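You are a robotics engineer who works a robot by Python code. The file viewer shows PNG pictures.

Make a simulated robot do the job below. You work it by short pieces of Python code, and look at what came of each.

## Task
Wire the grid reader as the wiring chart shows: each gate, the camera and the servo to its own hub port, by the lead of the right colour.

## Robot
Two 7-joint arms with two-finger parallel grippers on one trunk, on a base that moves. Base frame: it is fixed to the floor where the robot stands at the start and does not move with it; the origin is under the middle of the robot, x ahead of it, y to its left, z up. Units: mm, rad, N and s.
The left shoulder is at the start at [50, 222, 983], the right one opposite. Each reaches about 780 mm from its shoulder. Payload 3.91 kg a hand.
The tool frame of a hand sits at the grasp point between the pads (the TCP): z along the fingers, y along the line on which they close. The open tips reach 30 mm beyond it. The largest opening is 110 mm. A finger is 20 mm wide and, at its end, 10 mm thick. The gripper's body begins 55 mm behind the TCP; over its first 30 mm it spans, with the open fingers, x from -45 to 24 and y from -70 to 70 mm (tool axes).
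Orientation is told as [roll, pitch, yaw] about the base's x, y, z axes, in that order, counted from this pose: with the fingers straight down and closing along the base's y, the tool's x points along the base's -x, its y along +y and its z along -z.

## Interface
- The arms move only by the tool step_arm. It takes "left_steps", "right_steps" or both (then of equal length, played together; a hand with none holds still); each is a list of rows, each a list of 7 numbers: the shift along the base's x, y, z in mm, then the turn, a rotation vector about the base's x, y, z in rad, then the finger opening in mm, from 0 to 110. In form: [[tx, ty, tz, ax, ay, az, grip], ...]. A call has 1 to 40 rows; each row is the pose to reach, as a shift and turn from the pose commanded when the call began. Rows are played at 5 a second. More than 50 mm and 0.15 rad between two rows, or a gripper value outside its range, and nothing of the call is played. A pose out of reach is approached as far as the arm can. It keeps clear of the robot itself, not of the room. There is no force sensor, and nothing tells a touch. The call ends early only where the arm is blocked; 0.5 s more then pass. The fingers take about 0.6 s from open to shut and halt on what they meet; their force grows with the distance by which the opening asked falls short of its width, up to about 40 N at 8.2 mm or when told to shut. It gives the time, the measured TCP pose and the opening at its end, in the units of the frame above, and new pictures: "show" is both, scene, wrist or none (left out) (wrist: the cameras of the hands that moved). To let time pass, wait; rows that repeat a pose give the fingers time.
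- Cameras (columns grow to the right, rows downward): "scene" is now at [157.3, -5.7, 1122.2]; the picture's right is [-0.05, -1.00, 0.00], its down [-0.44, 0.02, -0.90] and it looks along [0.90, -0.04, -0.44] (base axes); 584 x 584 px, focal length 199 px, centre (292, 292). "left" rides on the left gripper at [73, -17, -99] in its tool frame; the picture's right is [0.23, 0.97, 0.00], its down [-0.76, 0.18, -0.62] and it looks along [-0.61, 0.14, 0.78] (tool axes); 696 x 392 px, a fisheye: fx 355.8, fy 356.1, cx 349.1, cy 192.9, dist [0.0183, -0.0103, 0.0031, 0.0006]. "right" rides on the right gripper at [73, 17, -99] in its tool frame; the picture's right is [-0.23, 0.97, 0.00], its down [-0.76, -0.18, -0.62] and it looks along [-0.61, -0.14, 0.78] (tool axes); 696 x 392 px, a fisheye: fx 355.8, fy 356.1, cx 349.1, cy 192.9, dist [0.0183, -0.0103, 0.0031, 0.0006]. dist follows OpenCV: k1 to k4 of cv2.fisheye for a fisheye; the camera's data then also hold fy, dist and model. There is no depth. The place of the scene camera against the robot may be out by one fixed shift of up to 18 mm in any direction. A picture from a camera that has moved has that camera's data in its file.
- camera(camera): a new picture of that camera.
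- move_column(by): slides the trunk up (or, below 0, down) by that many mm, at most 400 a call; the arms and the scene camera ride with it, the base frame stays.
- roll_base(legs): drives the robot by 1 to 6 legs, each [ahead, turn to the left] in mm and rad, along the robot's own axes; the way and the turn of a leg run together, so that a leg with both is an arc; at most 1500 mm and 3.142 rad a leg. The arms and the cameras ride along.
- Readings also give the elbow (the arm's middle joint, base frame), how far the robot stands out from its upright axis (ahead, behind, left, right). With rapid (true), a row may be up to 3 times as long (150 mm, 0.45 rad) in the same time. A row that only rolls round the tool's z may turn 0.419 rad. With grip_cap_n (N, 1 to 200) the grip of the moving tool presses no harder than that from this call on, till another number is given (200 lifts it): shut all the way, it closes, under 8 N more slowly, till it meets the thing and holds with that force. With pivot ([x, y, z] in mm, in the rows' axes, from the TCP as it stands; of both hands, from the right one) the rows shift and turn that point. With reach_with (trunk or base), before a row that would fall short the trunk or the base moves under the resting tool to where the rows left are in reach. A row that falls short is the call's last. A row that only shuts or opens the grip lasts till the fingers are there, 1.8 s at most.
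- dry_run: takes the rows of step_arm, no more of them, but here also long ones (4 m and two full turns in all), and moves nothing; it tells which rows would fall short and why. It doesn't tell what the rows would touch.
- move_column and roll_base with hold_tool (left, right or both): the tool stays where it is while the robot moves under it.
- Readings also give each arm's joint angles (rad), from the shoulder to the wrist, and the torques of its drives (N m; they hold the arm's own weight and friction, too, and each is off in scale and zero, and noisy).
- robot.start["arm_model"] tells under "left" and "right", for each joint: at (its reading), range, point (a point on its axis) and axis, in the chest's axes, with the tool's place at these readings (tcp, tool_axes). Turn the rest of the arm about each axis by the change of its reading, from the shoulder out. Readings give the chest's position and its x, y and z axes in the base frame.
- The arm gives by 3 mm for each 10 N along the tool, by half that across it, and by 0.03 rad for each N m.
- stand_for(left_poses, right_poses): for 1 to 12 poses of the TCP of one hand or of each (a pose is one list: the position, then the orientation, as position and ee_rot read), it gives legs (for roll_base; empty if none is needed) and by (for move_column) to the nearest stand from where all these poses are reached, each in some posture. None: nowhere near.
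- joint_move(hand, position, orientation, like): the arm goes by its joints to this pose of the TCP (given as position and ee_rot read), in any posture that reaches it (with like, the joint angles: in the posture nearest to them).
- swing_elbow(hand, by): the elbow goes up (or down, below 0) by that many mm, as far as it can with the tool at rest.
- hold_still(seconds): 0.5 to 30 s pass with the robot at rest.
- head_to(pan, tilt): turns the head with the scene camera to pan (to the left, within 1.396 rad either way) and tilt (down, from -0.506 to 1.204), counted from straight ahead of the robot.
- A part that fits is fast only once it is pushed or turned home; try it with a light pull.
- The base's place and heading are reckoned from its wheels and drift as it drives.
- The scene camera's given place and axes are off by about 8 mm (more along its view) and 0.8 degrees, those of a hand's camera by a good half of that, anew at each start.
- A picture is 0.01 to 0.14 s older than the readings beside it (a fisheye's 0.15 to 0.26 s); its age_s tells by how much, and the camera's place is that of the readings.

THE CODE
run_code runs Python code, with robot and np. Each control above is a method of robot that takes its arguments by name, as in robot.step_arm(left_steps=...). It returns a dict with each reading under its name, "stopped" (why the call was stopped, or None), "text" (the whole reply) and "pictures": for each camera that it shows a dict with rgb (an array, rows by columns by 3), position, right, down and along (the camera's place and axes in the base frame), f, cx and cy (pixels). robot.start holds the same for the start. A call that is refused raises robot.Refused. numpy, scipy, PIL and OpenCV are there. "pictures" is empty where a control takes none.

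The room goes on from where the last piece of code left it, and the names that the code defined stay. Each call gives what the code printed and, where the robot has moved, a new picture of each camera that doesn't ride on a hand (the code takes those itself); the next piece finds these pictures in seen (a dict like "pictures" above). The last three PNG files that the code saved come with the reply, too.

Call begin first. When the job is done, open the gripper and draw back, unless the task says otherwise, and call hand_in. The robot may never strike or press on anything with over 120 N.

Request:
begin()

```text
The code runs in /workdir/runs/start0.
time: 0.0
left_position: [471.0, 183.0, 973.9]
left_ee_rot: [-0.001, 0.0, -0.001]
left_finger_gap: 110.2
left_joint angles: [1.894, 0.635, -1.447, 1.478, -1.33, 1.902, -2.241]
left_joint torques: [13.39, -1.31, 5.45, -1.48, 0.0, 0.06, -0.07]
left_elbow: [287.7, 383.7, 1062.4]
right_position: [358.7, -184.7, 1039.1]
right_ee_rot: [0.0, 0.0, 0.0]
right_finger_gap: 110.3
right_joint angles: [2.082, 0.77, -1.36, 1.794, -1.042, 2.011, -1.957]
right_joint torques: [10.95, -1.72, 5.52, -2.13, -0.07, 0.03, -0.05]
right_elbow: [245.3, -415.3, 1095.3]
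trunk travel left (down, up): [-225.0, 257.0]
robot x, y, heading: [-0.7, 3.8, -0.001]
stands out: [519.0, 293.0, 449.0, 482.0]
chest position: [-0.0, -0.0, 983.5]
chest axes: [[1.0, 0.0, 0.0], [0.0, 1.0, 0.0], [0.0, 0.0, 1.0]]
head pan, tilt: [-0.049, 0.452]
at 0 s; pictures: scene
```

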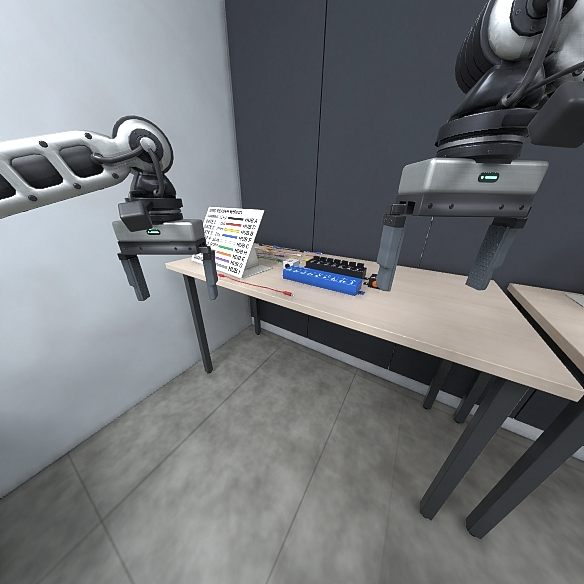

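```python
from PIL import Image
import cv2, json
s=robot.start
print(s.keys())
print(s['text'] if 'text' in s else '')
print(s['arm_model'])
for k,p in s['pictures'].items():
    print(k,{a:b for a,b in p.items() if a!='rgb'})
im=s['pictures']['scene']['rgb']
Image.fromarray(im[190:330,160:420]).resize((1300,700),Image.LANCZOS).save('z.png')
```

```text
dict_keys(['stopped', 'text', 'time', 'left_position', 'left_ee_rot', 'left_finger_gap', 'left_joint angles', 'left_joint torques', 'left_elbow', 'right_position', 'right_ee_rot', 'right_finger_gap', 'right_joint angles', 'right_joint torques', 'right_elbow', 'trunk travel left (down, up)', 'robot x, y, heading', 'stands out', 'chest position', 'chest axes', 'head pan, tilt', 'pictures', 'arm_model'])
time: 0.0
left_position: [471.0, 183.0, 973.9]
left_ee_rot: [-0.001, 0.0, -0.001]
left_finger_gap: 110.2
left_joint angles: [1.894, 0.635, -1.447, 1.478, -1.33, 1.902, -2.241]
left_joint torques: [13.39, -1.31, 5.45, -1.48, 0.0, 0.06, -0.07]
left_elbow: [287.7, 383.7, 1062.4]
right_position: [358.7, -184.7, 1039.1]
right_ee_rot: [0.0, 0.0, 0.0]
right_finger_gap: 110.3
right_joint angles: [2.082, 0.77, -1.36, 1.794, -1.042, 2.011, -1.957]
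right_joint torques: [10.95, -1.72, 5.52, -2.13, -0.07, 0.03, -0.05]
right_elbow: [245.3, -415.3, 1095.3]
trunk travel left (down, up): [-225.0, 257.0]
robot x, y, heading: [-0.7, 3.8, -0.001]
stands out: [519.0, 293.0, 449.0, 482.0]
chest position: [-0.0, -0.0, 983.5]
chest axes: [[1.0, 0.0, 0.0], [0.0, 1.0, 0.0], [0.0, 0.0, 1.0]]
head pan, tilt: [-0.049, 0.452]
{'left': {'at': [1.89333, 0.63565, -1.44705, 1.47794, -1.32994, 1.90258, -2.24188], 'range': [[-1.15192, 2.96706], [-0.40143, 2.56563], [-2.56563, 2.56563], [0.03491, 2.51327], [-2.86234, 2.86234], [-2.00713, 2.00713], [-3.00197, 3.00197]], 'point': [[50.0, 157.8, 0.0], [50.0, 222.2, 0.0], [118.1, 275.2, 22.8], [287.5, 383.0, 82.0], [356.0, 328.1, 116.6], [471.2, 183.1, 180.4], [471.2, 183.1, 125.4]], 'axis': [[0.0, -1.0, 0.0], [-0.317, 0.0, 0.9484], [-0.7632, -0.5937, -0.2551], [0.384, -0.0993, -0.918], [-0.5882, 0.74, -0.3261], [0.7828, 0.6223, 0.0003], [-0.0004, 0.0001, 1.0]], 'slides': [False, False, False, False, False, False, False], 'tcp': [471.3, 183.1, -9.6], 'tool_axes': [[-1.0, -0.0007, -0.0004], [-0.0007, 1.0, -0.0001], [0.0004, -0.0001, -1.0]]}, 'right': {'at': [2.08148, 0.77021, -1.35961, 1.79367, -1.04266, 2.00992, -1.95721], 'range': [[-1.15192, 2.96706], [-0.40143, 2.56563], [-2.56563, 2.56563], [0.03491, 2.51327], [-2.86234, 2.86234], [-2.00713, 2.00713], [-3.00197, 3.00197]], 'point': [[50.0, -157.8, 0.0], [50.0, -222.2, 0.0], [105.9, -284.4, 31.3], [246.2, -415.4, 114.7], [292.0, -348.7, 163.0], [358.8, -184.5, 246.3], [358.8, -184.5, 191.3]], 'axis': [[0.0, -1.0, 0.0], [0.4888, 0.0, -0.8724], [0.6261, -0.6963, 0.3508], [-0.6053, -0.1504, 0.7817], [0.341, 0.8383, 0.4253], [-0.9263, 0.3768, -0.0001], [0.0002, 0.0001, -1.0]], 'slides': [False, False, False, False, False, False, False], 'tcp': [358.8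, -184.4, 56.3], 'tool_axes': [[-1.0, 0.0, -0.0002], [0.0, 1.0, 0.0001], [0.0002, 0.0001, -1.0]]}}
scene {'position': array([ 157.3,   -5.7, 1122.2]), 'right': array([-0.048 , -0.9988,  0.    ]), 'down': array([-0.4364,  0.021 , -0.8995]), 'along': array([ 0.8985, -0.0432, -0.4369]), 'f': 198.9, 'cx': 292.0, 'cy': 292.0, 'age_s': 0.055}
right {'position': array([ 285. , -166.8, 1139.1]), 'right': array([0.2275, 0.9738, 0.001 ]), 'down': array([ 0.7616, -0.1785,  0.6229]), 'along': array([ 0.6067, -0.141 , -0.7823]), 'f': 355.8, 'cx': 349.1, 'cy': 192.9, 'fy': 356.1, 'dist': array([ 0.0183, -0.0103,  0.0031,  0.0006]), 'model': 'fisheye', 'age_s': 0.196}
left {'position': array([ 398.2,  165.8, 1071.7]), 'right': array([-2.281e-01,  9.736e-01,  5.000e-04]), 'down': array([0.7608, 0.178 , 0.6241]), 'along': array([ 0.6075,  0.1427, -0.7813]), 'f': 355.8, 'cx': 349.1, 'cy': 192.9, 'fy': 356.1, 'dist': array([ 0.0183, -0.0103,  0.0031,  0.0006]), 'model': 'fisheye', 'age_s': 0.225}
at 0 s; pictures: z.png
```

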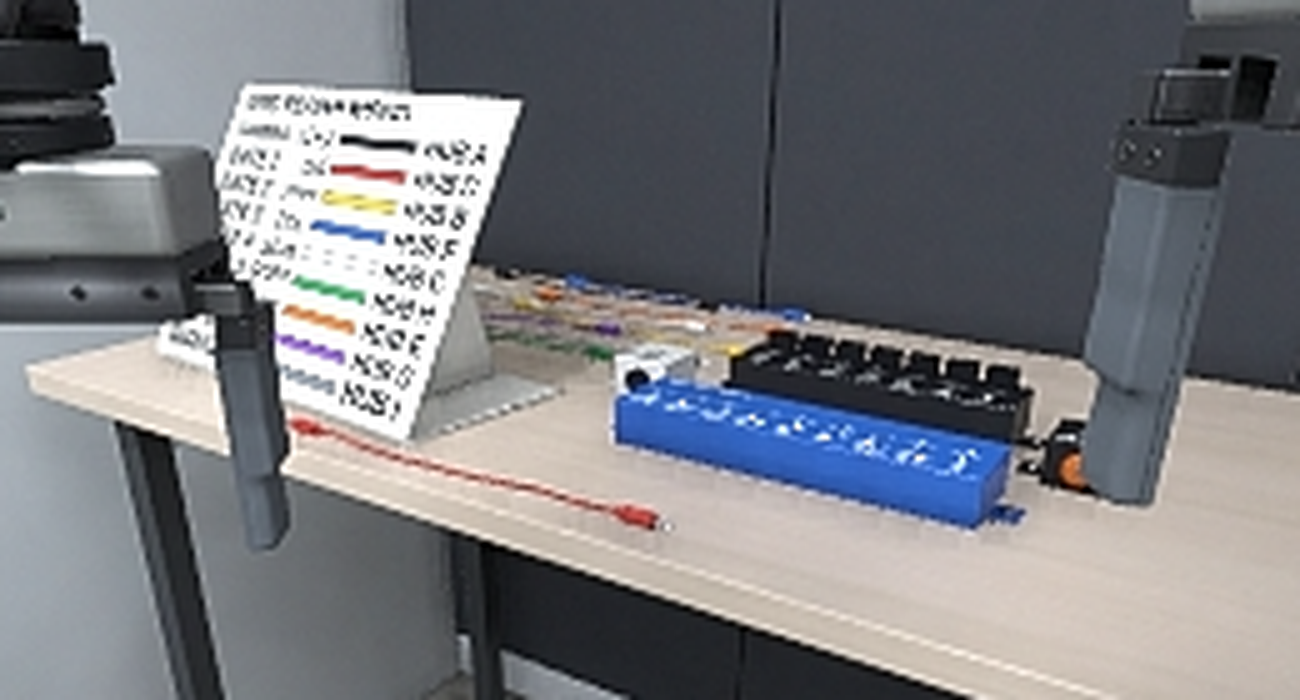

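```python
import time
from scipy.spatial.transform import Rotation as Rot
np.set_printoptions(precision=3,suppress=True,linewidth=150)
def camR(p): return np.stack([p['right'],p['down'],p['along']],1)
def ray(p,u,v):
    if p.get('model')=='fisheye':
        x=(u-p['cx'])/p['f']; y=(v-p['cy'])/p['fy']
        td=np.hypot(x,y); k=p['dist']; t=td
        for i in range(10):
            t=td/(1+k[0]*t**2+k[1]*t**4+k[2]*t**6+k[3]*t**8)
        d=np.array([x/max(td,1e-9)*np.sin(t),y/max(td,1e-9)*np.sin(t),np.cos(t)])
    else:
        d=np.array([(u-p['cx'])/p['f'],(v-p['cy'])/p['f'],1.]); d/=np.linalg.norm(d)
    return camR(p)@d
def onz(p,u,v,z):
    d=ray(p,u,v); return p['position']+d*(z-p['position'][2])/d[2]
def proj(p,P):
    P=np.asarray(P,float); c=(P-p['position'])@camR(p)
    if p.get('model')=='fisheye':
        r=np.hypot(c[...,0],c[...,1]); t=np.arctan2(r,c[...,2]); k=p['dist']
        td=t*(1+k[0]*t**2+k[1]*t**4+k[2]*t**6+k[3]*t**8)
        return np.stack([p['cx']+p['f']*td*c[...,0]/np.maximum(r,1e-9),p['cy']+p['fy']*td*c[...,1]/np.maximum(r,1e-9)],-1)
    return np.stack([p['cx']+p['f']*c[...,0]/c[...,2],p['cy']+p['f']*c[...,1]/c[...,2]],-1)
def tri(obs):
    A=np.zeros((3,3));b=np.zeros(3)
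    for p,u,v in obs:
        d=ray(p,u,v);M=np.eye(3)-np.outer(d,d);A+=M;b+=M@p['position']
    X=np.linalg.solve(A,b)
    return X,[np.round(proj(p,X)-[u,v],1) for p,u,v in obs]
def save(im,name,box=None,sc=1):
    if isinstance(im,dict): im=im['rgb']
    I=Image.fromarray(im)
    if box: I=I.crop(box)
    if sc!=1: I=I.resize((int(I.width*sc),int(I.height*sc)),Image.LANCZOS)
    I.save(name)
p=s['pictures']['scene']
for uv in [(209,373),(428,517),(476,537),(258,334),(428,408)]: print(uv,onz(p,*uv,0))
for z in (700,750,800):
    print(z,[onz(p,*uv,z) for uv in [(166,264),(583,393),(497,284),(283,270),(358,287)]])
save(s['pictures']['left'],'l.png');save(s['pictures']['right'],'r.png')
```

```text
(209, 373) [1192.316  528.212    0.   ]
(428, 517) [ 444.336 -547.64     0.   ]
(476, 537) [ 387.241 -689.467    0.   ]
(258, 334) [1615.556  230.558    0.   ]
(428, 408) [ 870.618 -838.913    0.   ]
700 [array([1504.892,  792.463,  700.   ]), array([ 443.916, -711.443,  700.   ]), array([ 1070.33 , -1136.716,   700.   ]), array([1344.715,   -6.111,  700.   ]), array([1067.907, -388.019,  700.   ])]
750 [array([1345.3  ,  697.939,  750.   ]), array([ 409.973, -627.864,  750.   ]), array([  962.202, -1002.773,   750.   ]), array([1204.093,   -6.062,  750.   ]), array([ 960.066, -342.742,  750.   ])]
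800 [array([1185.708,  603.414,  800.   ]), array([ 376.03 , -544.284,  800.   ]), array([ 854.075, -868.83 ,  800.   ]), array([1063.47 ,   -6.013,  800.   ]), array([ 852.226, -297.465,  800.   ])]
at 0 s; pictures: l.png, r.png
```

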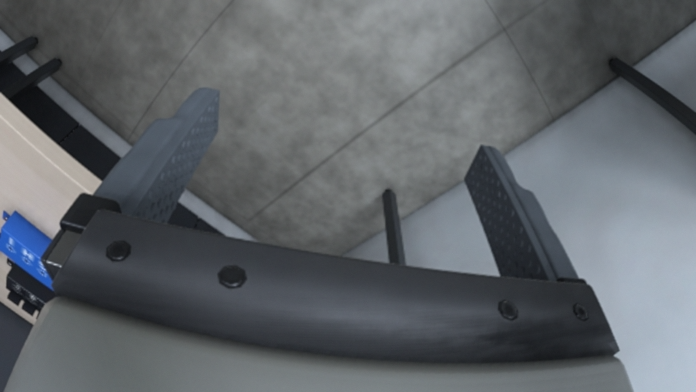

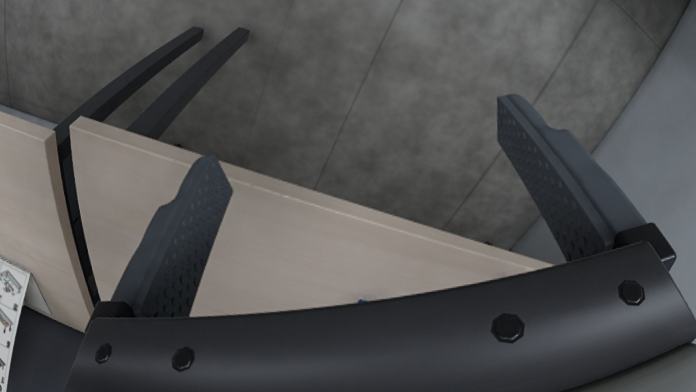

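```python
r=robot.move_column(by=150)
r=robot.roll_base(legs=[[0,0.79],[560,0],[0,-0.79-0.607]])
print(r['text'])
r=robot.head_to(pan=0,tilt=0.6)
save(r['pictures']['scene'],'z.png',(92,142,492,442),3)
```

```text
time: 11.2
left_position: [890.4, 282.8, 1123.0]
left_ee_rot: [0.0, 0.001, -0.592]
left_finger_gap: 110.2
left_joint angles: [1.895, 0.634, -1.445, 1.477, -1.328, 1.906, -2.241]
left_joint torques: [13.37, -1.1, 5.23, -1.22, 0.03, 0.04, -0.07]
left_elbow: [849.8, 552.8, 1214.6]
right_position: [591.9, 41.0, 1189.9]
right_ee_rot: [0.001, 0.0, -0.594]
right_finger_gap: 110.3
right_joint angles: [2.082, 0.768, -1.36, 1.789, -1.042, 2.012, -1.958]
right_joint torques: [10.77, -2.06, 5.35, -2.2, -0.08, 0.09, -0.06]
right_elbow: [368.3, -86.1, 1247.9]
trunk travel left (down, up): [-374.0, 109.0]
robot x, y, heading: [395.8, 394.0, -0.597]
stands out: [519.0, 293.0, 449.0, 481.0]
chest position: [398.1, 394.6, 1130.9]
chest axes: [[0.8294, -0.5587, 0.0], [0.5587, 0.8294, -0.0002], [0.0002, 0.0002, 1.0]]
head pan, tilt: [-0.047, 0.452]
at 12 s; pictures: scene, z.png
```

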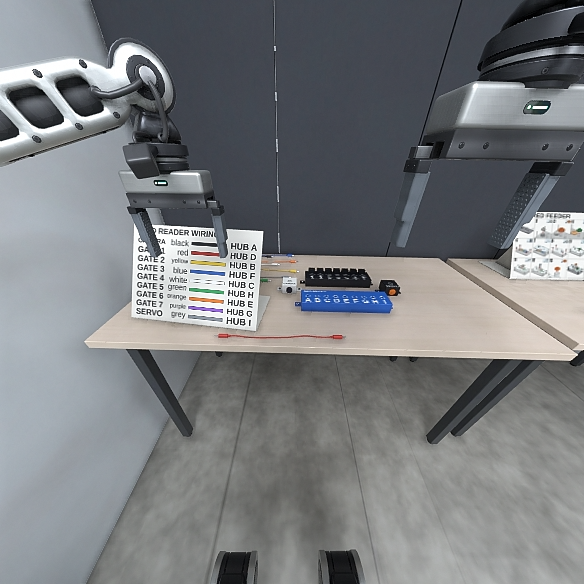

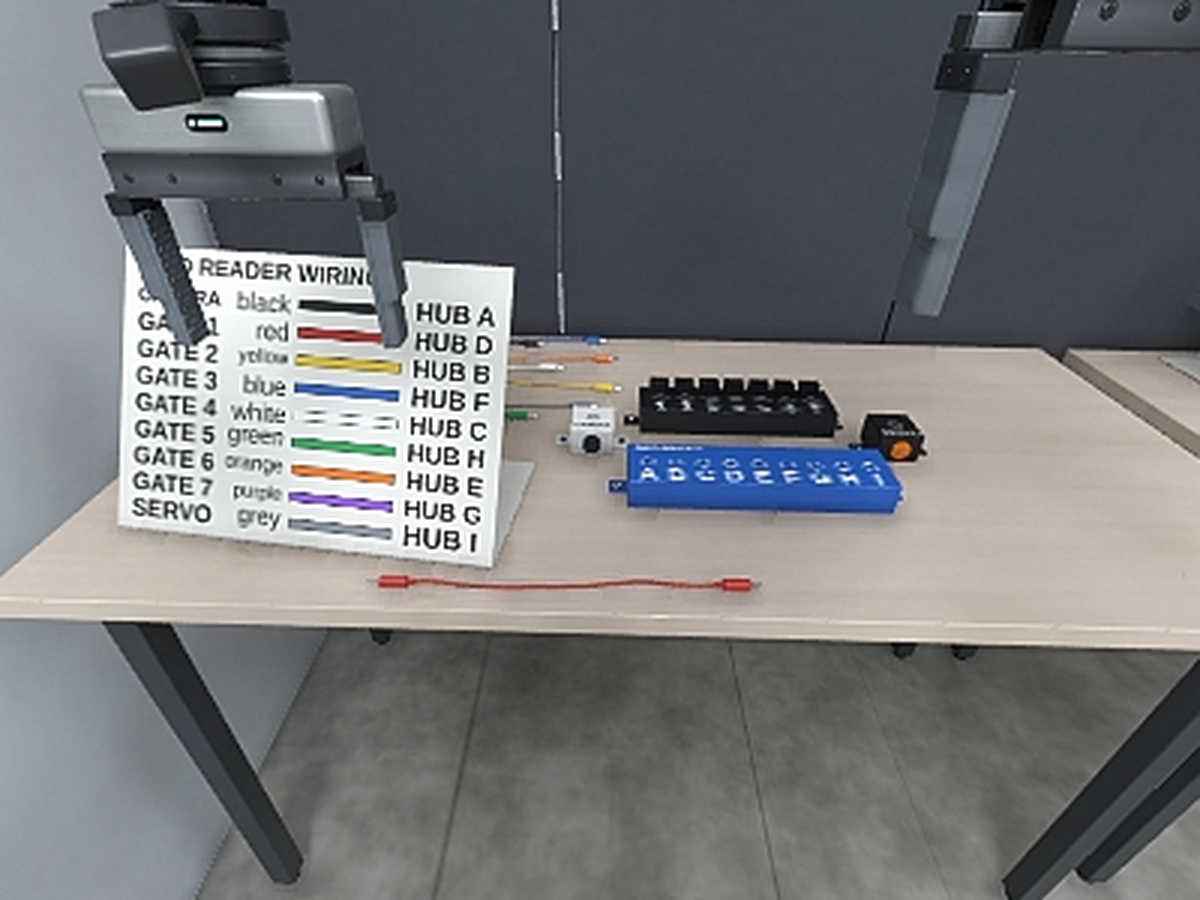

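```python
p0=s['pictures']['scene'];p1=seen['scene']
print({a:b for a,b in p1.items() if a!='rgb'})
pts={'tabFL':((166,264),(85,341)),'tabFR':((583,392),(577,354)),'tabBR':((497,284),(438,258)),'chartTR':((264,210),(263.5,231)),'chartBR':((241.5,277.5),(256.5,330.5)),'redR':((287.5,293.5),(337.5,337)),'chartTL':((209,207),(134,224))}
for k,(a,b) in pts.items(): print(k,tri([(p0,*a),(p1,*b)]))
```

```text
{'position': array([ 523.,  310., 1254.]), 'right': array([-0.56 , -0.829,  0.   ]), 'down': array([-0.469,  0.317, -0.825]), 'along': array([ 0.683, -0.462, -0.566]), 'f': 198.9, 'cx': 292.0, 'cy': 292.0, 'age_s': 0.055}
tabFL (array([1185.603,  594.21 ,  804.708]), [array([ 1.6, -0.9]), array([-2.5,  2.7])])
tabFR (array([ 377.019, -544.526,  800.968]), [array([-0.3,  0.1]), array([ 0.2, -0.1])])
tabBR (array([ 919.124, -950.918,  773.354]), [array([ 0.6, -0.7]), array([-0.4,  0.6])])
chartTR (array([1035.011,   63.809, 1073.027]), [array([ 0.5, -1.1]), array([-0.5,  1.7])])
chartBR (array([933.275, 162.896, 819.791]), [array([ 0.7, -0.8]), array([-0.6,  1.4])])
redR (array([781.387, -22.395, 816.523]), [array([ 0.7, -0.9]), array([-0.4,  1.2])])
chartTL (array([1306.843,  368.503, 1074.261]), [array([ 0.8, -1.4]), array([-0.8,  2.6])])
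at 12 s; pictures: none, as the robot has not moved
```

```python
a=onz(p1,85,341,805);b=onz(p1,577,354,805);print(a,b,np.arctan2(*(a-b)[[1,0]])-np.pi/2)
r=robot.move_column(by=100)
r=robot.roll_base(legs=[[170,0]])
print(r['text'])
r=robot.head_to(pan=0.1,tilt=0.8)
p2=r['pictures']['scene']
save(p2,'z.png',(92,122,492,422),3)
```

```text
[1194.689  589.687  805.   ] [ 378.476 -535.936  805.   ] -0.6273874733270124
time: 15.9
left_position: [1031.4, 190.6, 1222.9]
left_ee_rot: [0.0, 0.001, -0.588]
left_finger_gap: 110.2
left_joint angles: [1.894, 0.634, -1.443, 1.477, -1.33, 1.906, -2.241]
left_joint torques: [13.65, -1.17, 5.39, -1.43, 0.04, 0.1, -0.07]
left_elbow: [993.4, 460.1, 1315.1]
right_position: [734.1, -52.4, 1288.8]
right_ee_rot: [0.0, -0.002, -0.587]
right_finger_gap: 110.3
right_joint angles: [2.084, 0.766, -1.36, 1.787, -1.042, 2.012, -1.958]
right_joint torques: [11.15, -1.46, 5.59, -2.26, -0.07, 0.06, -0.08]
right_elbow: [510.3, -179.7, 1348.8]
trunk travel left (down, up): [-474.0, 9.0]
robot x, y, heading: [536.5, 297.9, -0.594]
stands out: [519.0, 293.0, 449.0, 481.0]
chest position: [537.9, 299.6, 1231.0]
chest axes: [[0.8314, -0.5557, -0.0007], [0.5557, 0.8314, 0.0], [0.0005, -0.0004, 1.0]]
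head pan, tilt: [0.0, 0.602]
at 17 s; pictures: scene, z.png
```

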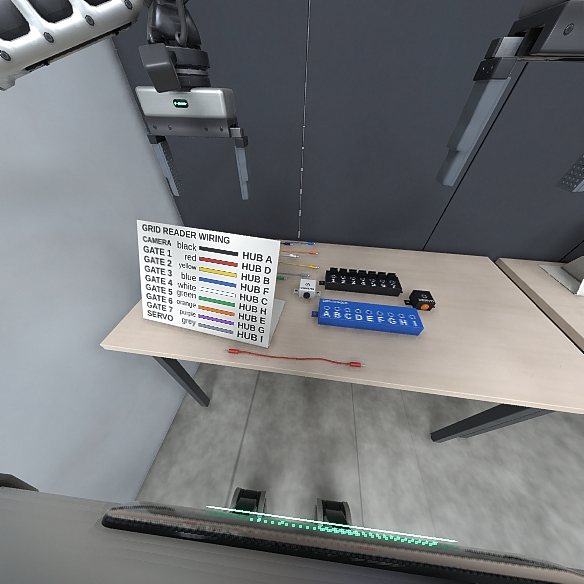

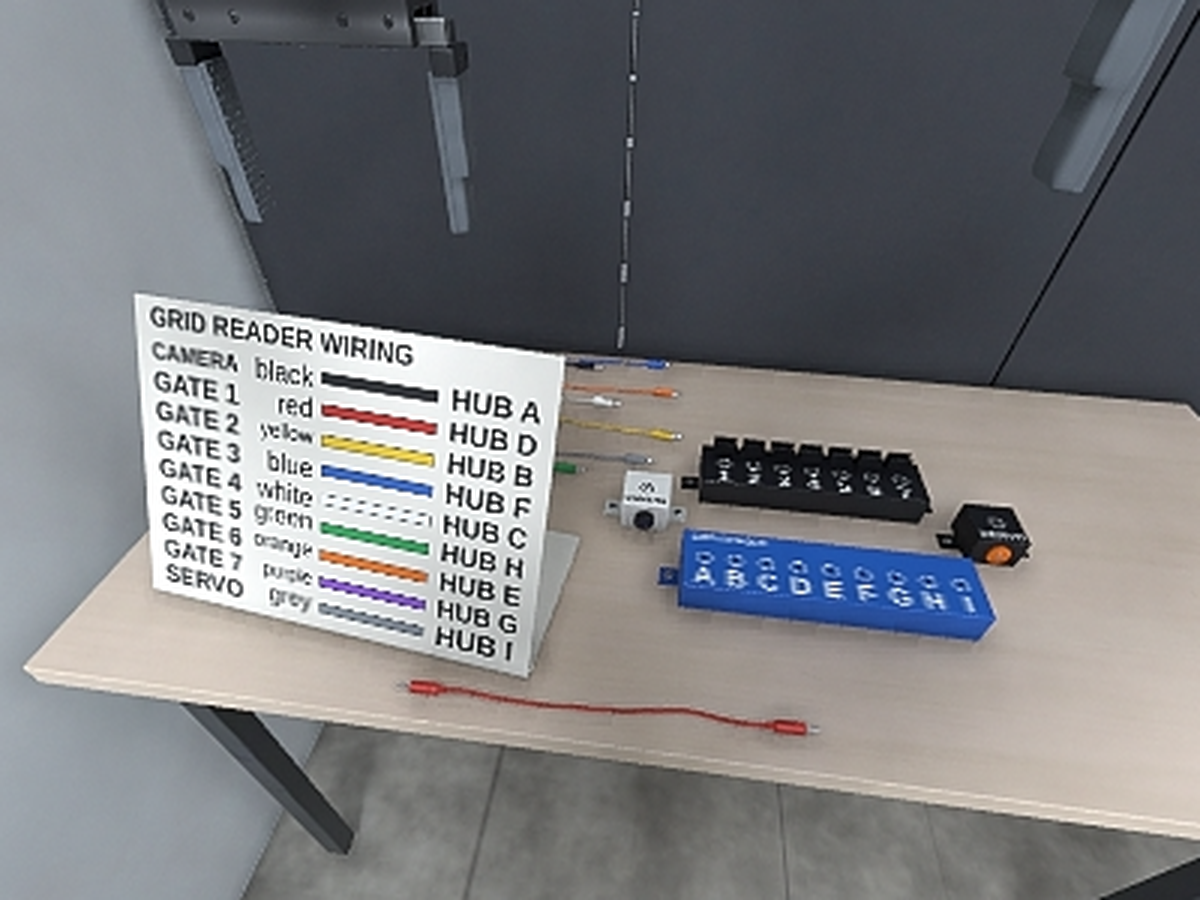

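```python
a=onz(p2,101,346,805);b=onz(p2,583,410,805);print(a,b,np.arctan2(*(a-b)[[1,0]])-np.pi/2)
PHI=-0.622
RW=Rot.from_euler('z',PHI).as_matrix()
OW=np.array([536.5,297.9,0])
def toW(P): return (np.asarray(P)-OW)@RW
def toB(P): return np.asarray(P)@RW.T+OW
def z3(u,v): return (92+u/3,122+v/3)
for k,(u,v,z) in dict(FL=(25,668,805),BR=(1190,403,805),Bk=(620,350,805),chBR=(528,676,805),chBL=(152,588,805),chBack=(578,537,805),chTR=(563,355,1075),chTL=(135,293,1075),redL=(425,688,812),redR=(790,727,812),A=(705,557,845),I=(960,584,845),g1=(724,465,845),g7=(905,481,845),cam=(648,487,850),servo=(995,521,850),blue=(655,364,812),orange=(660,392,812),yel=(665,434,812),grey=(635,459,812),green=(565,467,812)).items():
    print(k,toW(onz(p2,*z3(u,v),z)))
print(toW(r['left_position']),toW(r['right_position']))
```

```text
[1182.124  585.425  805.   ] [ 450.38  -431.874  805.   ] -0.623562231737506
FL [360.837 615.243 805.   ]
BR [ 985.578 -760.864  805.   ]
Bk [1022.942   99.894  805.   ]
chBR [416.902 124.167 805.   ]
chBL [466.798 554.86  805.   ]
chBack [601.483 104.219 805.   ]
chTR [ 557.477  102.286 1075.   ]
chTL [ 611.729  516.69  1075.   ]
redL [388.331 216.436 812.   ]
redR [ 394.655 -121.614  812.   ]
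A [556.102 -40.161 845.   ]
I [ 554.151 -297.721  845.   ]
g1 [706.991 -62.011 845.   ]
g7 [ 706.176 -276.422  845.   ]
cam [650.273  27.657 850.   ]
servo [ 645.987 -357.875  850.   ]
blue [976.53   38.802 812.   ]
orange [900.213  26.148 812.   ]
yel [800.202  13.084 812.   ]
grey [742.041  49.65  812.   ]
green [714.168 139.077 812.   ]
[ 464.674  201.236 1223.3  ] [ 364.618 -169.618 1289.1  ]
at 17 s; pictures: none, as the robot has not moved
```

```python
R0=np.diag([-1.,1,-1])
ST={'r':r}
def upd(r): ST['r']=r; return r
def poseB(h,r=None):
    r=r or ST['r']
    return np.array(r[h+'_position'],float), Rot.from_euler('xyz',r[h+'_ee_rot']).as_matrix()@R0
def poseW(h,r=None):
    P,R=poseB(h,r); return toW(P),RW.T@R
def ori(yaw=0,tilt=0,spin=0):
    # fingers tilted by 'tilt' from down toward W heading 'yaw'; spin about tool z (0: camera below/behind, pi: camera on top)
    return Rot.from_euler('z',yaw).as_matrix()@Rot.from_euler('y',-tilt).as_matrix()@R0@Rot.from_euler('z',spin).as_matrix()
GR={'left':110.,'right':110.}
def mkrows(h,wps,step=40,astep=0.12,grip=None):
    P0,Q0=poseW(h); P,Q=P0,Q0; rows=[]
    g=GR[h] if grip is None else grip
    for w in wps:
        P1=np.array(w[0],float); Q1=Q if w[1] is None else w[1]
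        rv=Rot.from_matrix(Q1@Q.T).as_rotvec()
        n=int(max(1,np.ceil(np.linalg.norm(P1-P)/step),np.ceil(np.linalg.norm(rv)/astep)))
        for i in range(1,n+1):
            Pi=P+(P1-P)*i/n; Qi=Rot.from_rotvec(rv*i/n).as_matrix()@Q
            rows.append(list(RW@(Pi-P0))+list(RW@Rot.from_matrix(Qi@Q0.T).as_rotvec())+[g])
        P,Q=P1,Q1
    return rows
def play(h,rows,**kw):
    # plays any number of rows (relative to present commanded pose)
    base=np.zeros(3);Rb=Rot.identity()
    while rows:
        ch=rows[:40];rows=rows[40:]
        rr=[[float(x) for x in list(np.array(c[:3])-base)+list((Rot.from_rotvec(c[3:6])*Rb.inv()).as_rotvec())+[c[6]]] for c in ch]
        r=upd(robot.step_arm(**{h+'_steps':rr},**kw)); GR[h]=ch[-1][6]
        if r['stopped']: print('STOPPED',r['stopped']); return r
        base=np.array(ch[-1][:3]);Rb=Rot.from_rotvec(ch[-1][3:6])
    return r
def go(h,P,Q=None,step=40,astep=0.12,grip=None,**kw):
    r=play(h,mkrows(h,[(P,Q)],step,astep,grip),**kw)
    Pm,Qm=poseW(h); e=np.linalg.norm(Pm-np.array(P))
    if e>3: print('off by',Pm-np.array(P),[l for l in r['text'].split('\n') if ':' not in l or 'short' in l])
    return r
def camW(p):
    q=dict(p); q['position']=toW(p['position'])
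    for k in('right','down','along'): q[k]=np.asarray(p[k])@RW
    return q
PICS=[]
def shot(h):
    r=robot.camera(camera=h); q=camW(r['pictures'][h]); q['raw']=r['pictures'][h]
    if h!='scene': q['tool']=poseW(h, r if h+'_position' in r else None)
    q['hand']=h; q['id']=len(PICS); PICS.append(q); return q
r=go('right',[450,-170,1020],ori(0,0))
print(r['text'])
r0=robot.camera(camera='right');print(r0['text'])
q=shot('right');save(q,'r.png',sc=2)
```

```text
time: 19.2
left_position: [1031.1, 190.8, 1223.4]
left_ee_rot: [0.0, 0.001, -0.588]
left_finger_gap: 110.2
left_joint angles: [1.897, 0.632, -1.442, 1.471, -1.328, 1.911, -2.243]
left_joint torques: [13.35, -1.1, 5.25, -1.56, 0.02, 0.05, -0.05]
left_elbow: [991.4, 460.0, 1313.1]
right_position: [802.4, -102.7, 1020.9]
right_ee_rot: [0.003, 0.002, -0.621]
right_finger_gap: 110.3
right_joint angles: [1.669, 0.784, -1.758, 1.799, -1.525, 1.438, -2.103]
right_joint torques: [13.78, -0.17, 6.79, 0.19, -0.17, 0.0, -0.01]
right_elbow: [531.9, -198.0, 1247.8]
right joints allow a turn about the tool's z of: [5.061, -0.873]
trunk travel left (down, up): [-474.0, 9.0]
robot x, y, heading: [537.0, 297.6, -0.594]
stands out: [519.0, 293.0, 448.0, 484.0]
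chest position: [538.8, 299.8, 1229.5]
chest axes: [[0.8314, -0.5557, 0.0002], [0.5557, 0.8314, 0.0001], [-0.0002, 0.0, 1.0]]
head pan, tilt: [0.098, 0.799]
taken
at 19 s; pictures: scene, r.png
```

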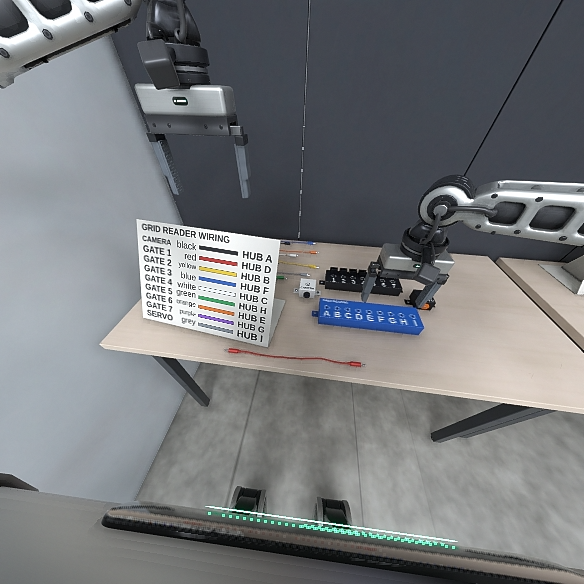

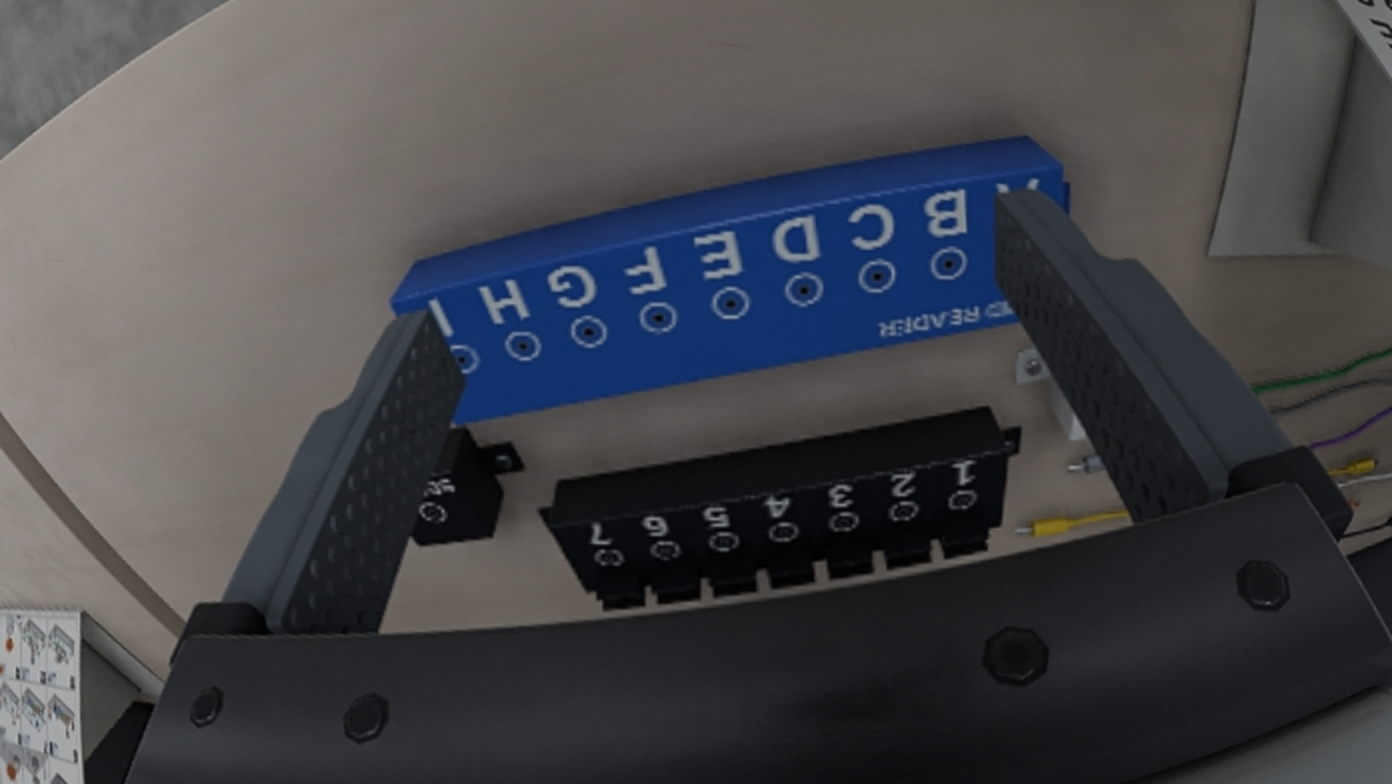

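```python
def gam(im,g=0.7):
    if isinstance(im,dict): im=im['rgb']
    return (255*(im/255.)**g).astype(np.uint8)
go('right',[545,-170,920]); q1=shot('right');save(gam(q1),'a.png',sc=2)
go('right',[670,-170,925]); q2=shot('right');save(gam(q2),'b.png',sc=2)
go('right',[500,-130,930]);go('right',[400,-110,880]); q3=shot('right');save(gam(q3),'c.png',sc=2)
```

```text
off by [-41.14    0.461  -2.   ] ['right hand out of reach, approached as far as the arm can: row 3 (row 3: joint 7 at its end (1 is at the shoulder); short by 11.0 mm and 0.0 rad)']
off by [ 2.943 -0.863  1.1  ] []
at 25 s; pictures: scene, a.png, b.png, c.png
```

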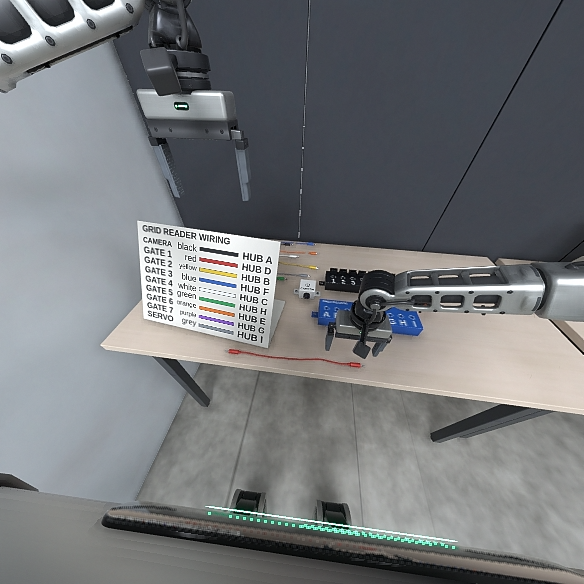

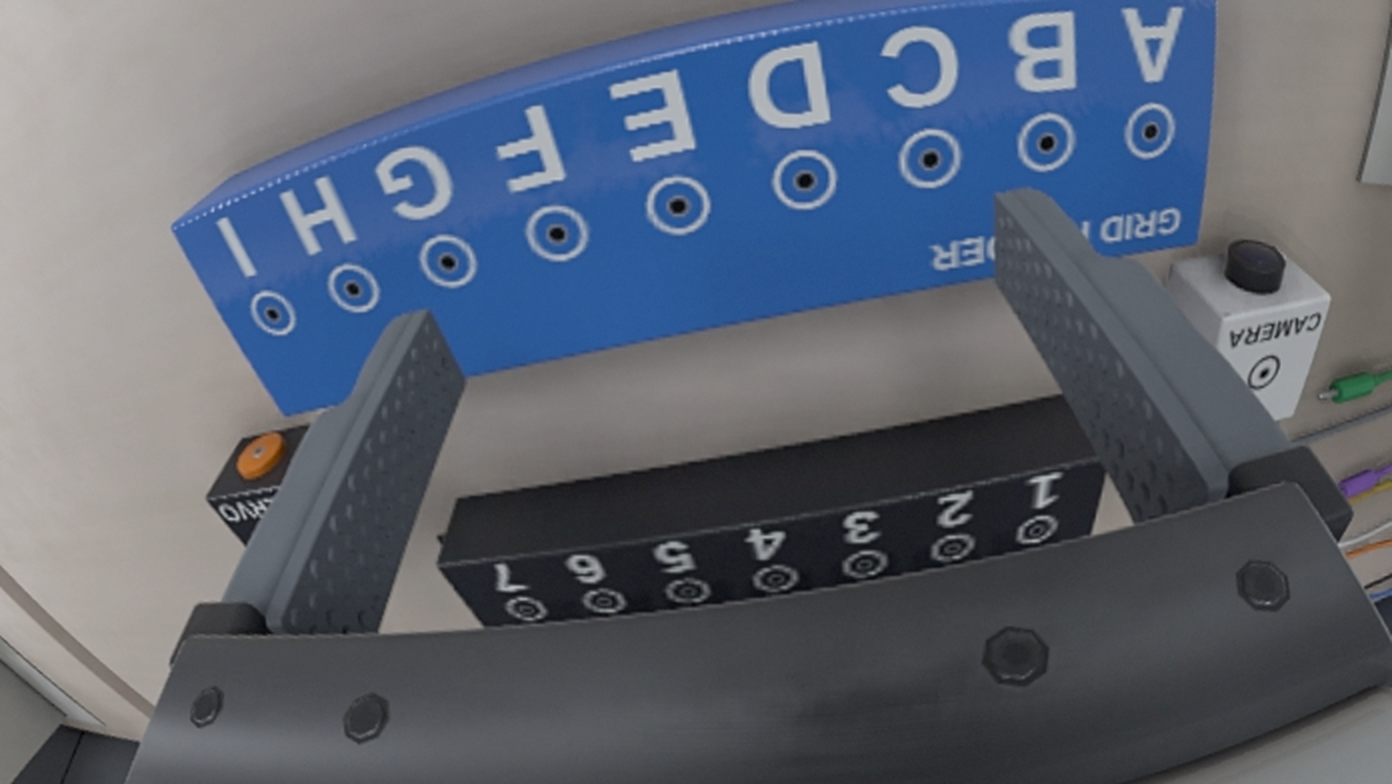

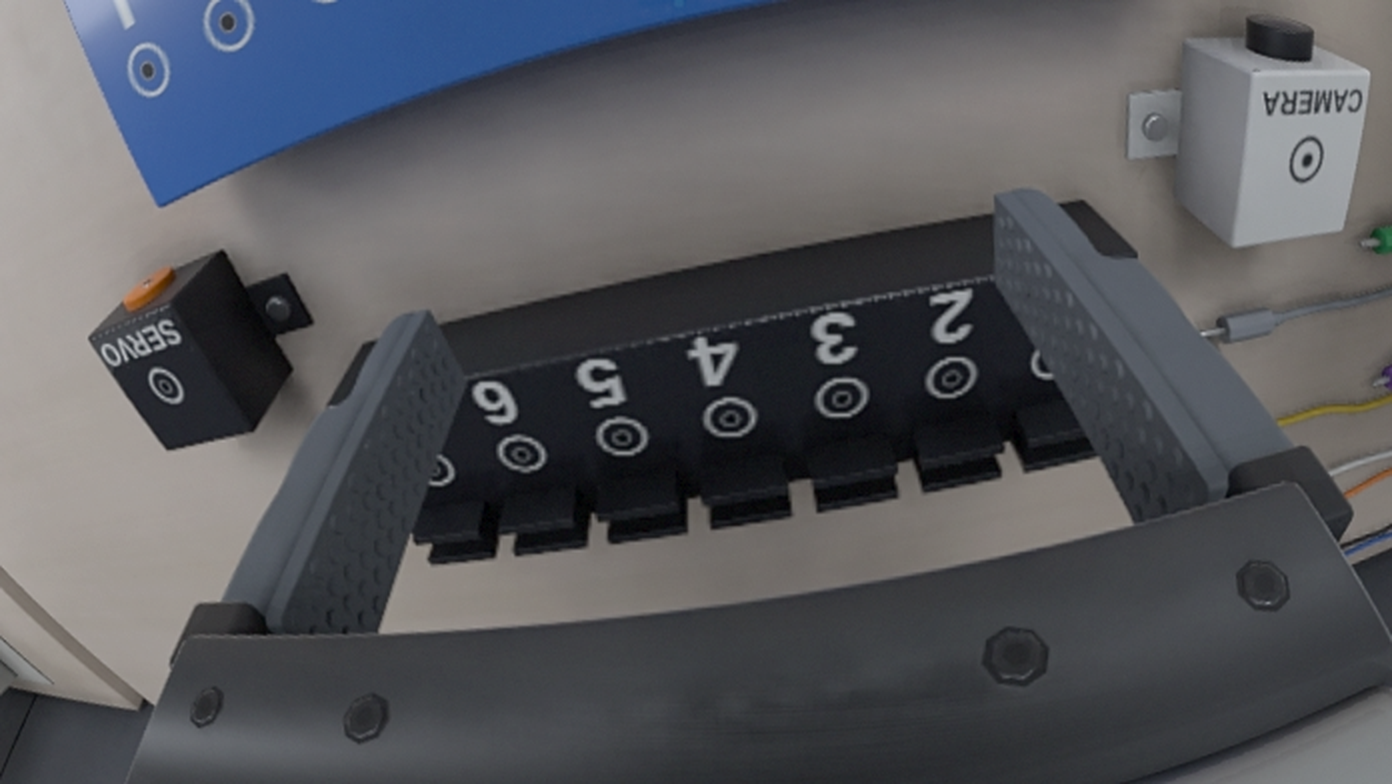

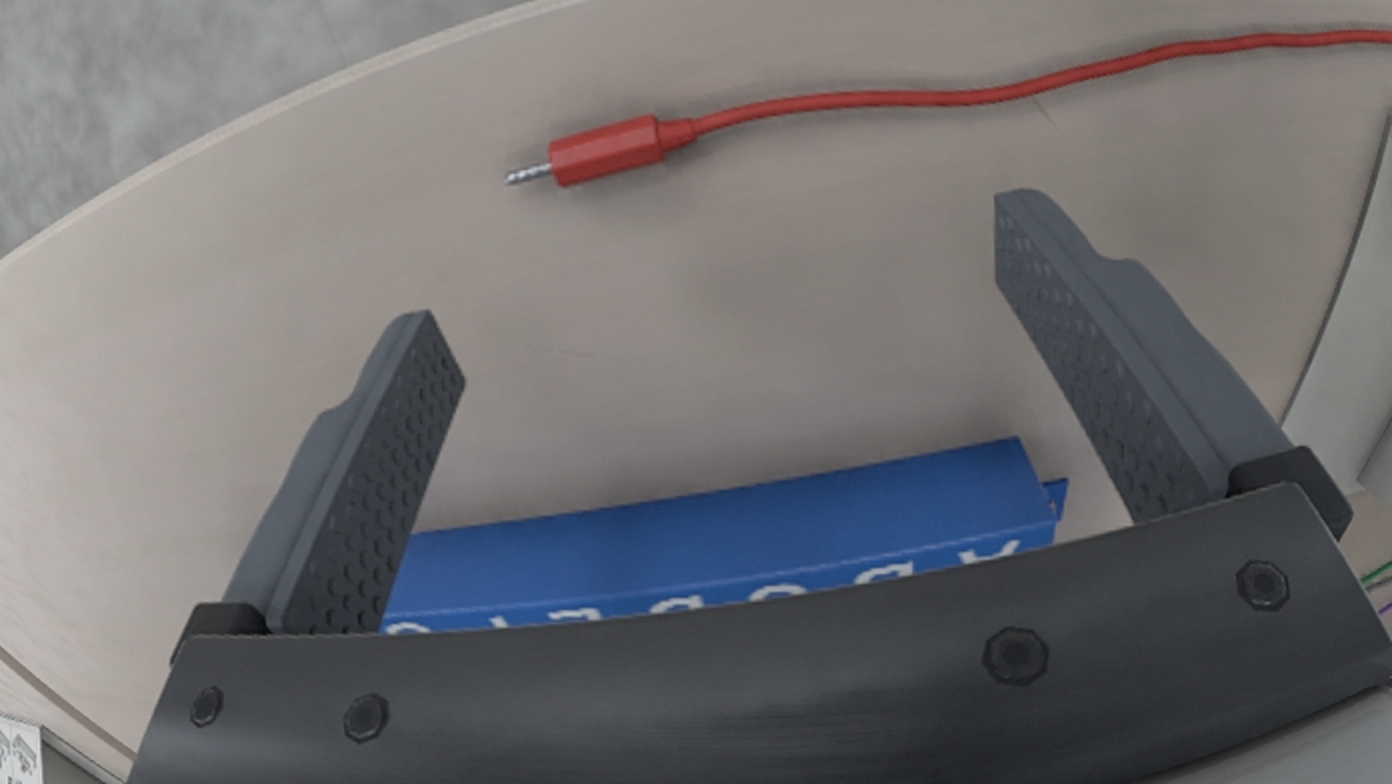

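```python
go('right',[480,-170,1000])
play('right',mkrows('right',[([480,-170,1000],ori(0,0,1.6)),([480,-170,1000],ori(0,0,np.pi))],astep=0.14))
q4=shot('right');save(gam(q4),'a.png',sc=2)
go('left',[610,260,1190],ori(0,0.15))
q5=shot('left');save(gam(q5),'b.png',sc=2)
print(ST['r']['text'])
```

```text
off by [-3.34   0.457  1.8  ] []
time: 33.1
left_position: [1181.3, 156.1, 1191.8]
left_ee_rot: [0.001, -0.15, -0.625]
left_finger_gap: 110.2
left_joint angles: [1.871, 0.393, -1.625, 0.74, -1.477, 1.674, -2.831]
left_joint torques: [16.26, -0.71, 3.71, -0.61, -0.16, -0.15, -0.01]
left_elbow: [979.3, 386.8, 1307.2]
right_position: [825.8, -120.1, 1000.1]
right_ee_rot: [-0.002, -0.002, 2.516]
right_finger_gap: 110.3
right_joint angles: [1.677, 0.719, -1.831, 1.658, -1.504, 1.372, 0.958]
right_joint torques: [13.76, -0.33, 6.85, -0.44, -0.05, 0.04, -0.09]
right_elbow: [551.3, -197.7, 1245.6]
left joints allow a turn about the tool's z of: [0.175, -5.76]
trunk travel left (down, up): [-467.0, 15.0]
robot x, y, heading: [537.0, 297.5, -0.594]
stands out: [653.0, 293.0, 376.0, 473.0]
chest position: [538.4, 298.6, 1225.8]
chest axes: [[0.8314, -0.5556, 0.0001], [0.5556, 0.8314, 0.0], [-0.0001, 0.0, 1.0]]
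head pan, tilt: [0.098, 0.799]
at 33 s; pictures: scene, a.png, b.png
```

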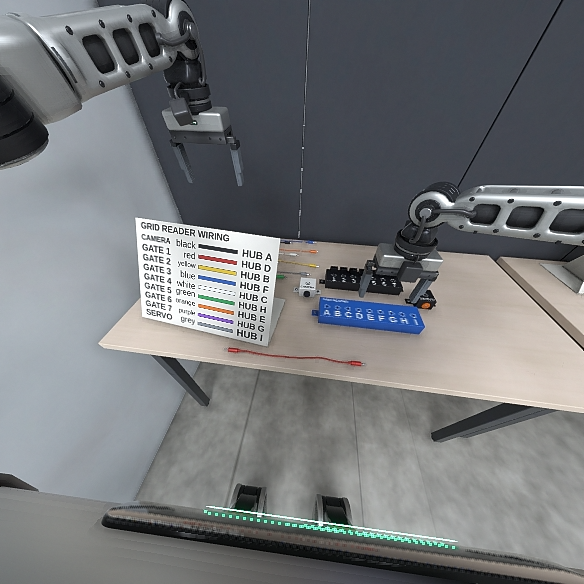

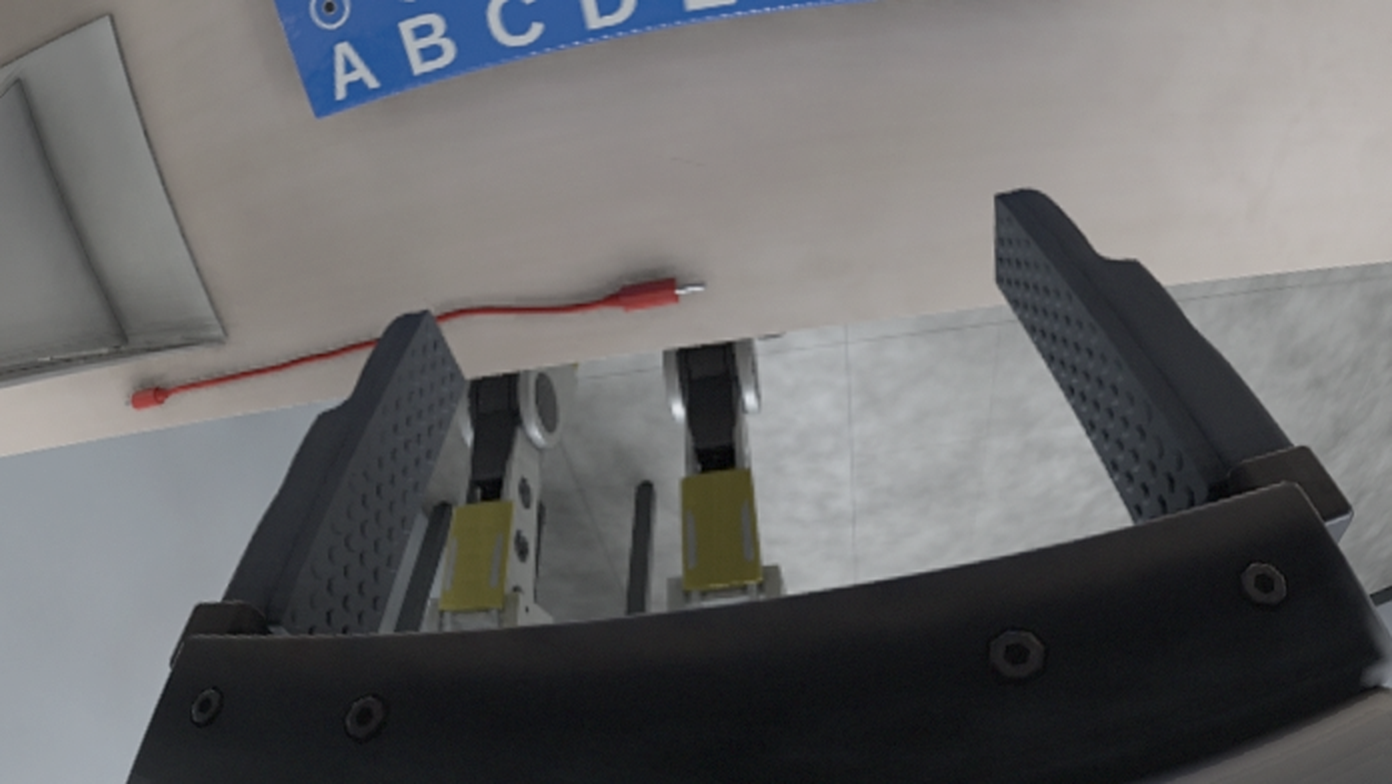

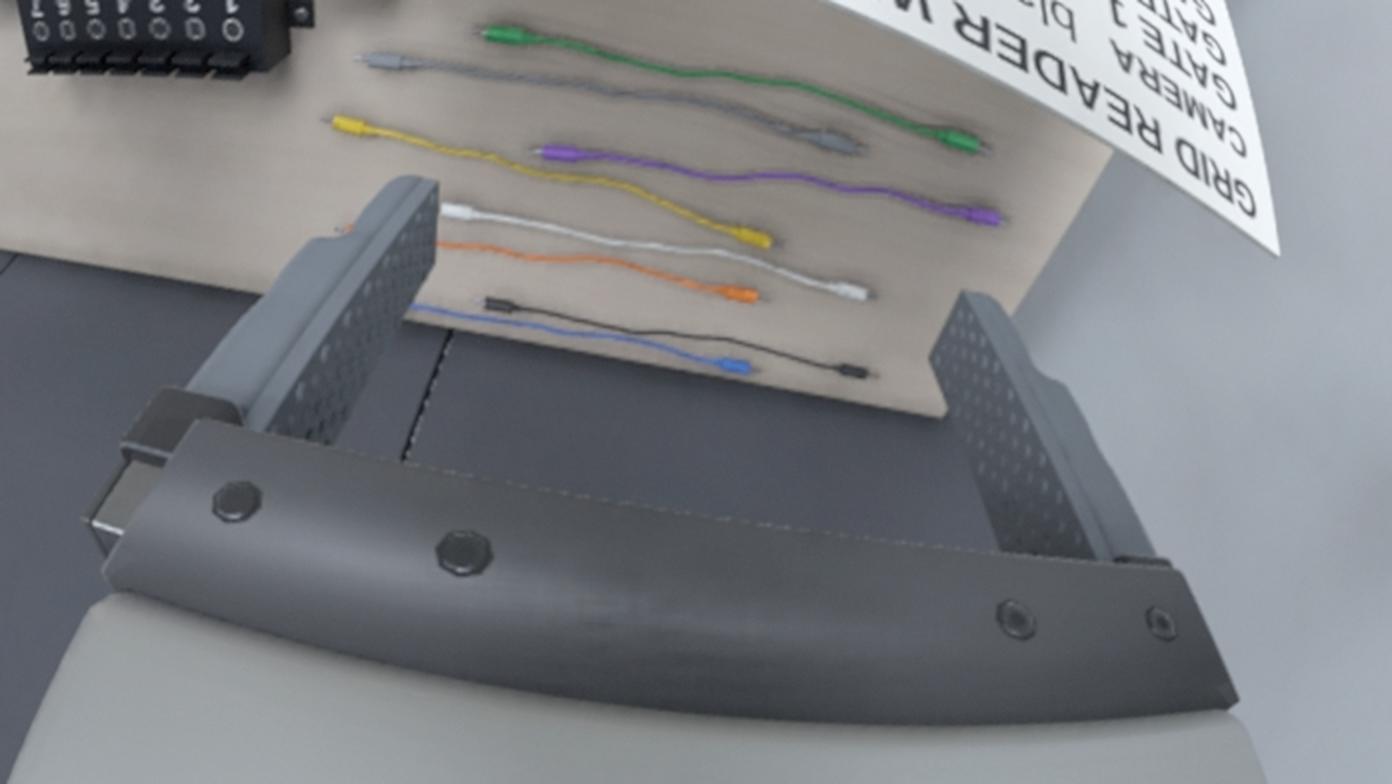

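```python
L=dict(green=((505,35),(962,141)),grey=((385,60),(838,141)),yellow=((348,125),(757,238)),purple=((560,153),(985,217)),white=((456,212),(853,291)),orange=((350,232),(742,296)),black=((497,304),(853,371)),blue=((415,308),(736,367)))
for k,v in L.items(): print(k,[onz(q5,a/2,b/2,811) for a,b in v])
print('back edge',onz(q5,943/2,417/2,805),onz(q5,0,251/2,805))
go('right',[430,-170,1000],ori(0,-0.55,np.pi))
q6=shot('right');save(gam(q6),'a.png',sc=2)
go('right',[430,-170,1000],ori(-0.5,-0.9,np.pi))
q7=shot('right');save(gam(q7),'b.png',sc=2)
```

```text
green [array([705.091, 135.065, 811.   ]), array([704.887, 469.363, 811.   ])]
grey [array([735.627,  45.991, 811.   ]), array([733.355, 380.179, 811.   ])]
yellow [array([794.183,  13.138, 811.   ]), array([832.643, 346.789, 811.   ])]
purple [array([791.738, 184.42 , 811.   ]), array([761.079, 517.584, 811.   ])]
white [array([861.641, 104.738, 811.   ]), array([863.567, 440.61 , 811.   ])]
orange [array([899.655,   6.486, 811.   ]), array([893.621, 350.892, 811.   ])]
black [array([953.808, 142.869, 811.   ]), array([954.452, 476.383, 811.   ])]
blue [array([976.338,  64.147, 811.   ]), array([977.711, 368.01 , 811.   ])]
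back edge [999.041 598.599 805.   ] [1001.872 -518.957  805.   ]
at 36 s; pictures: scene, a.png, b.png
```

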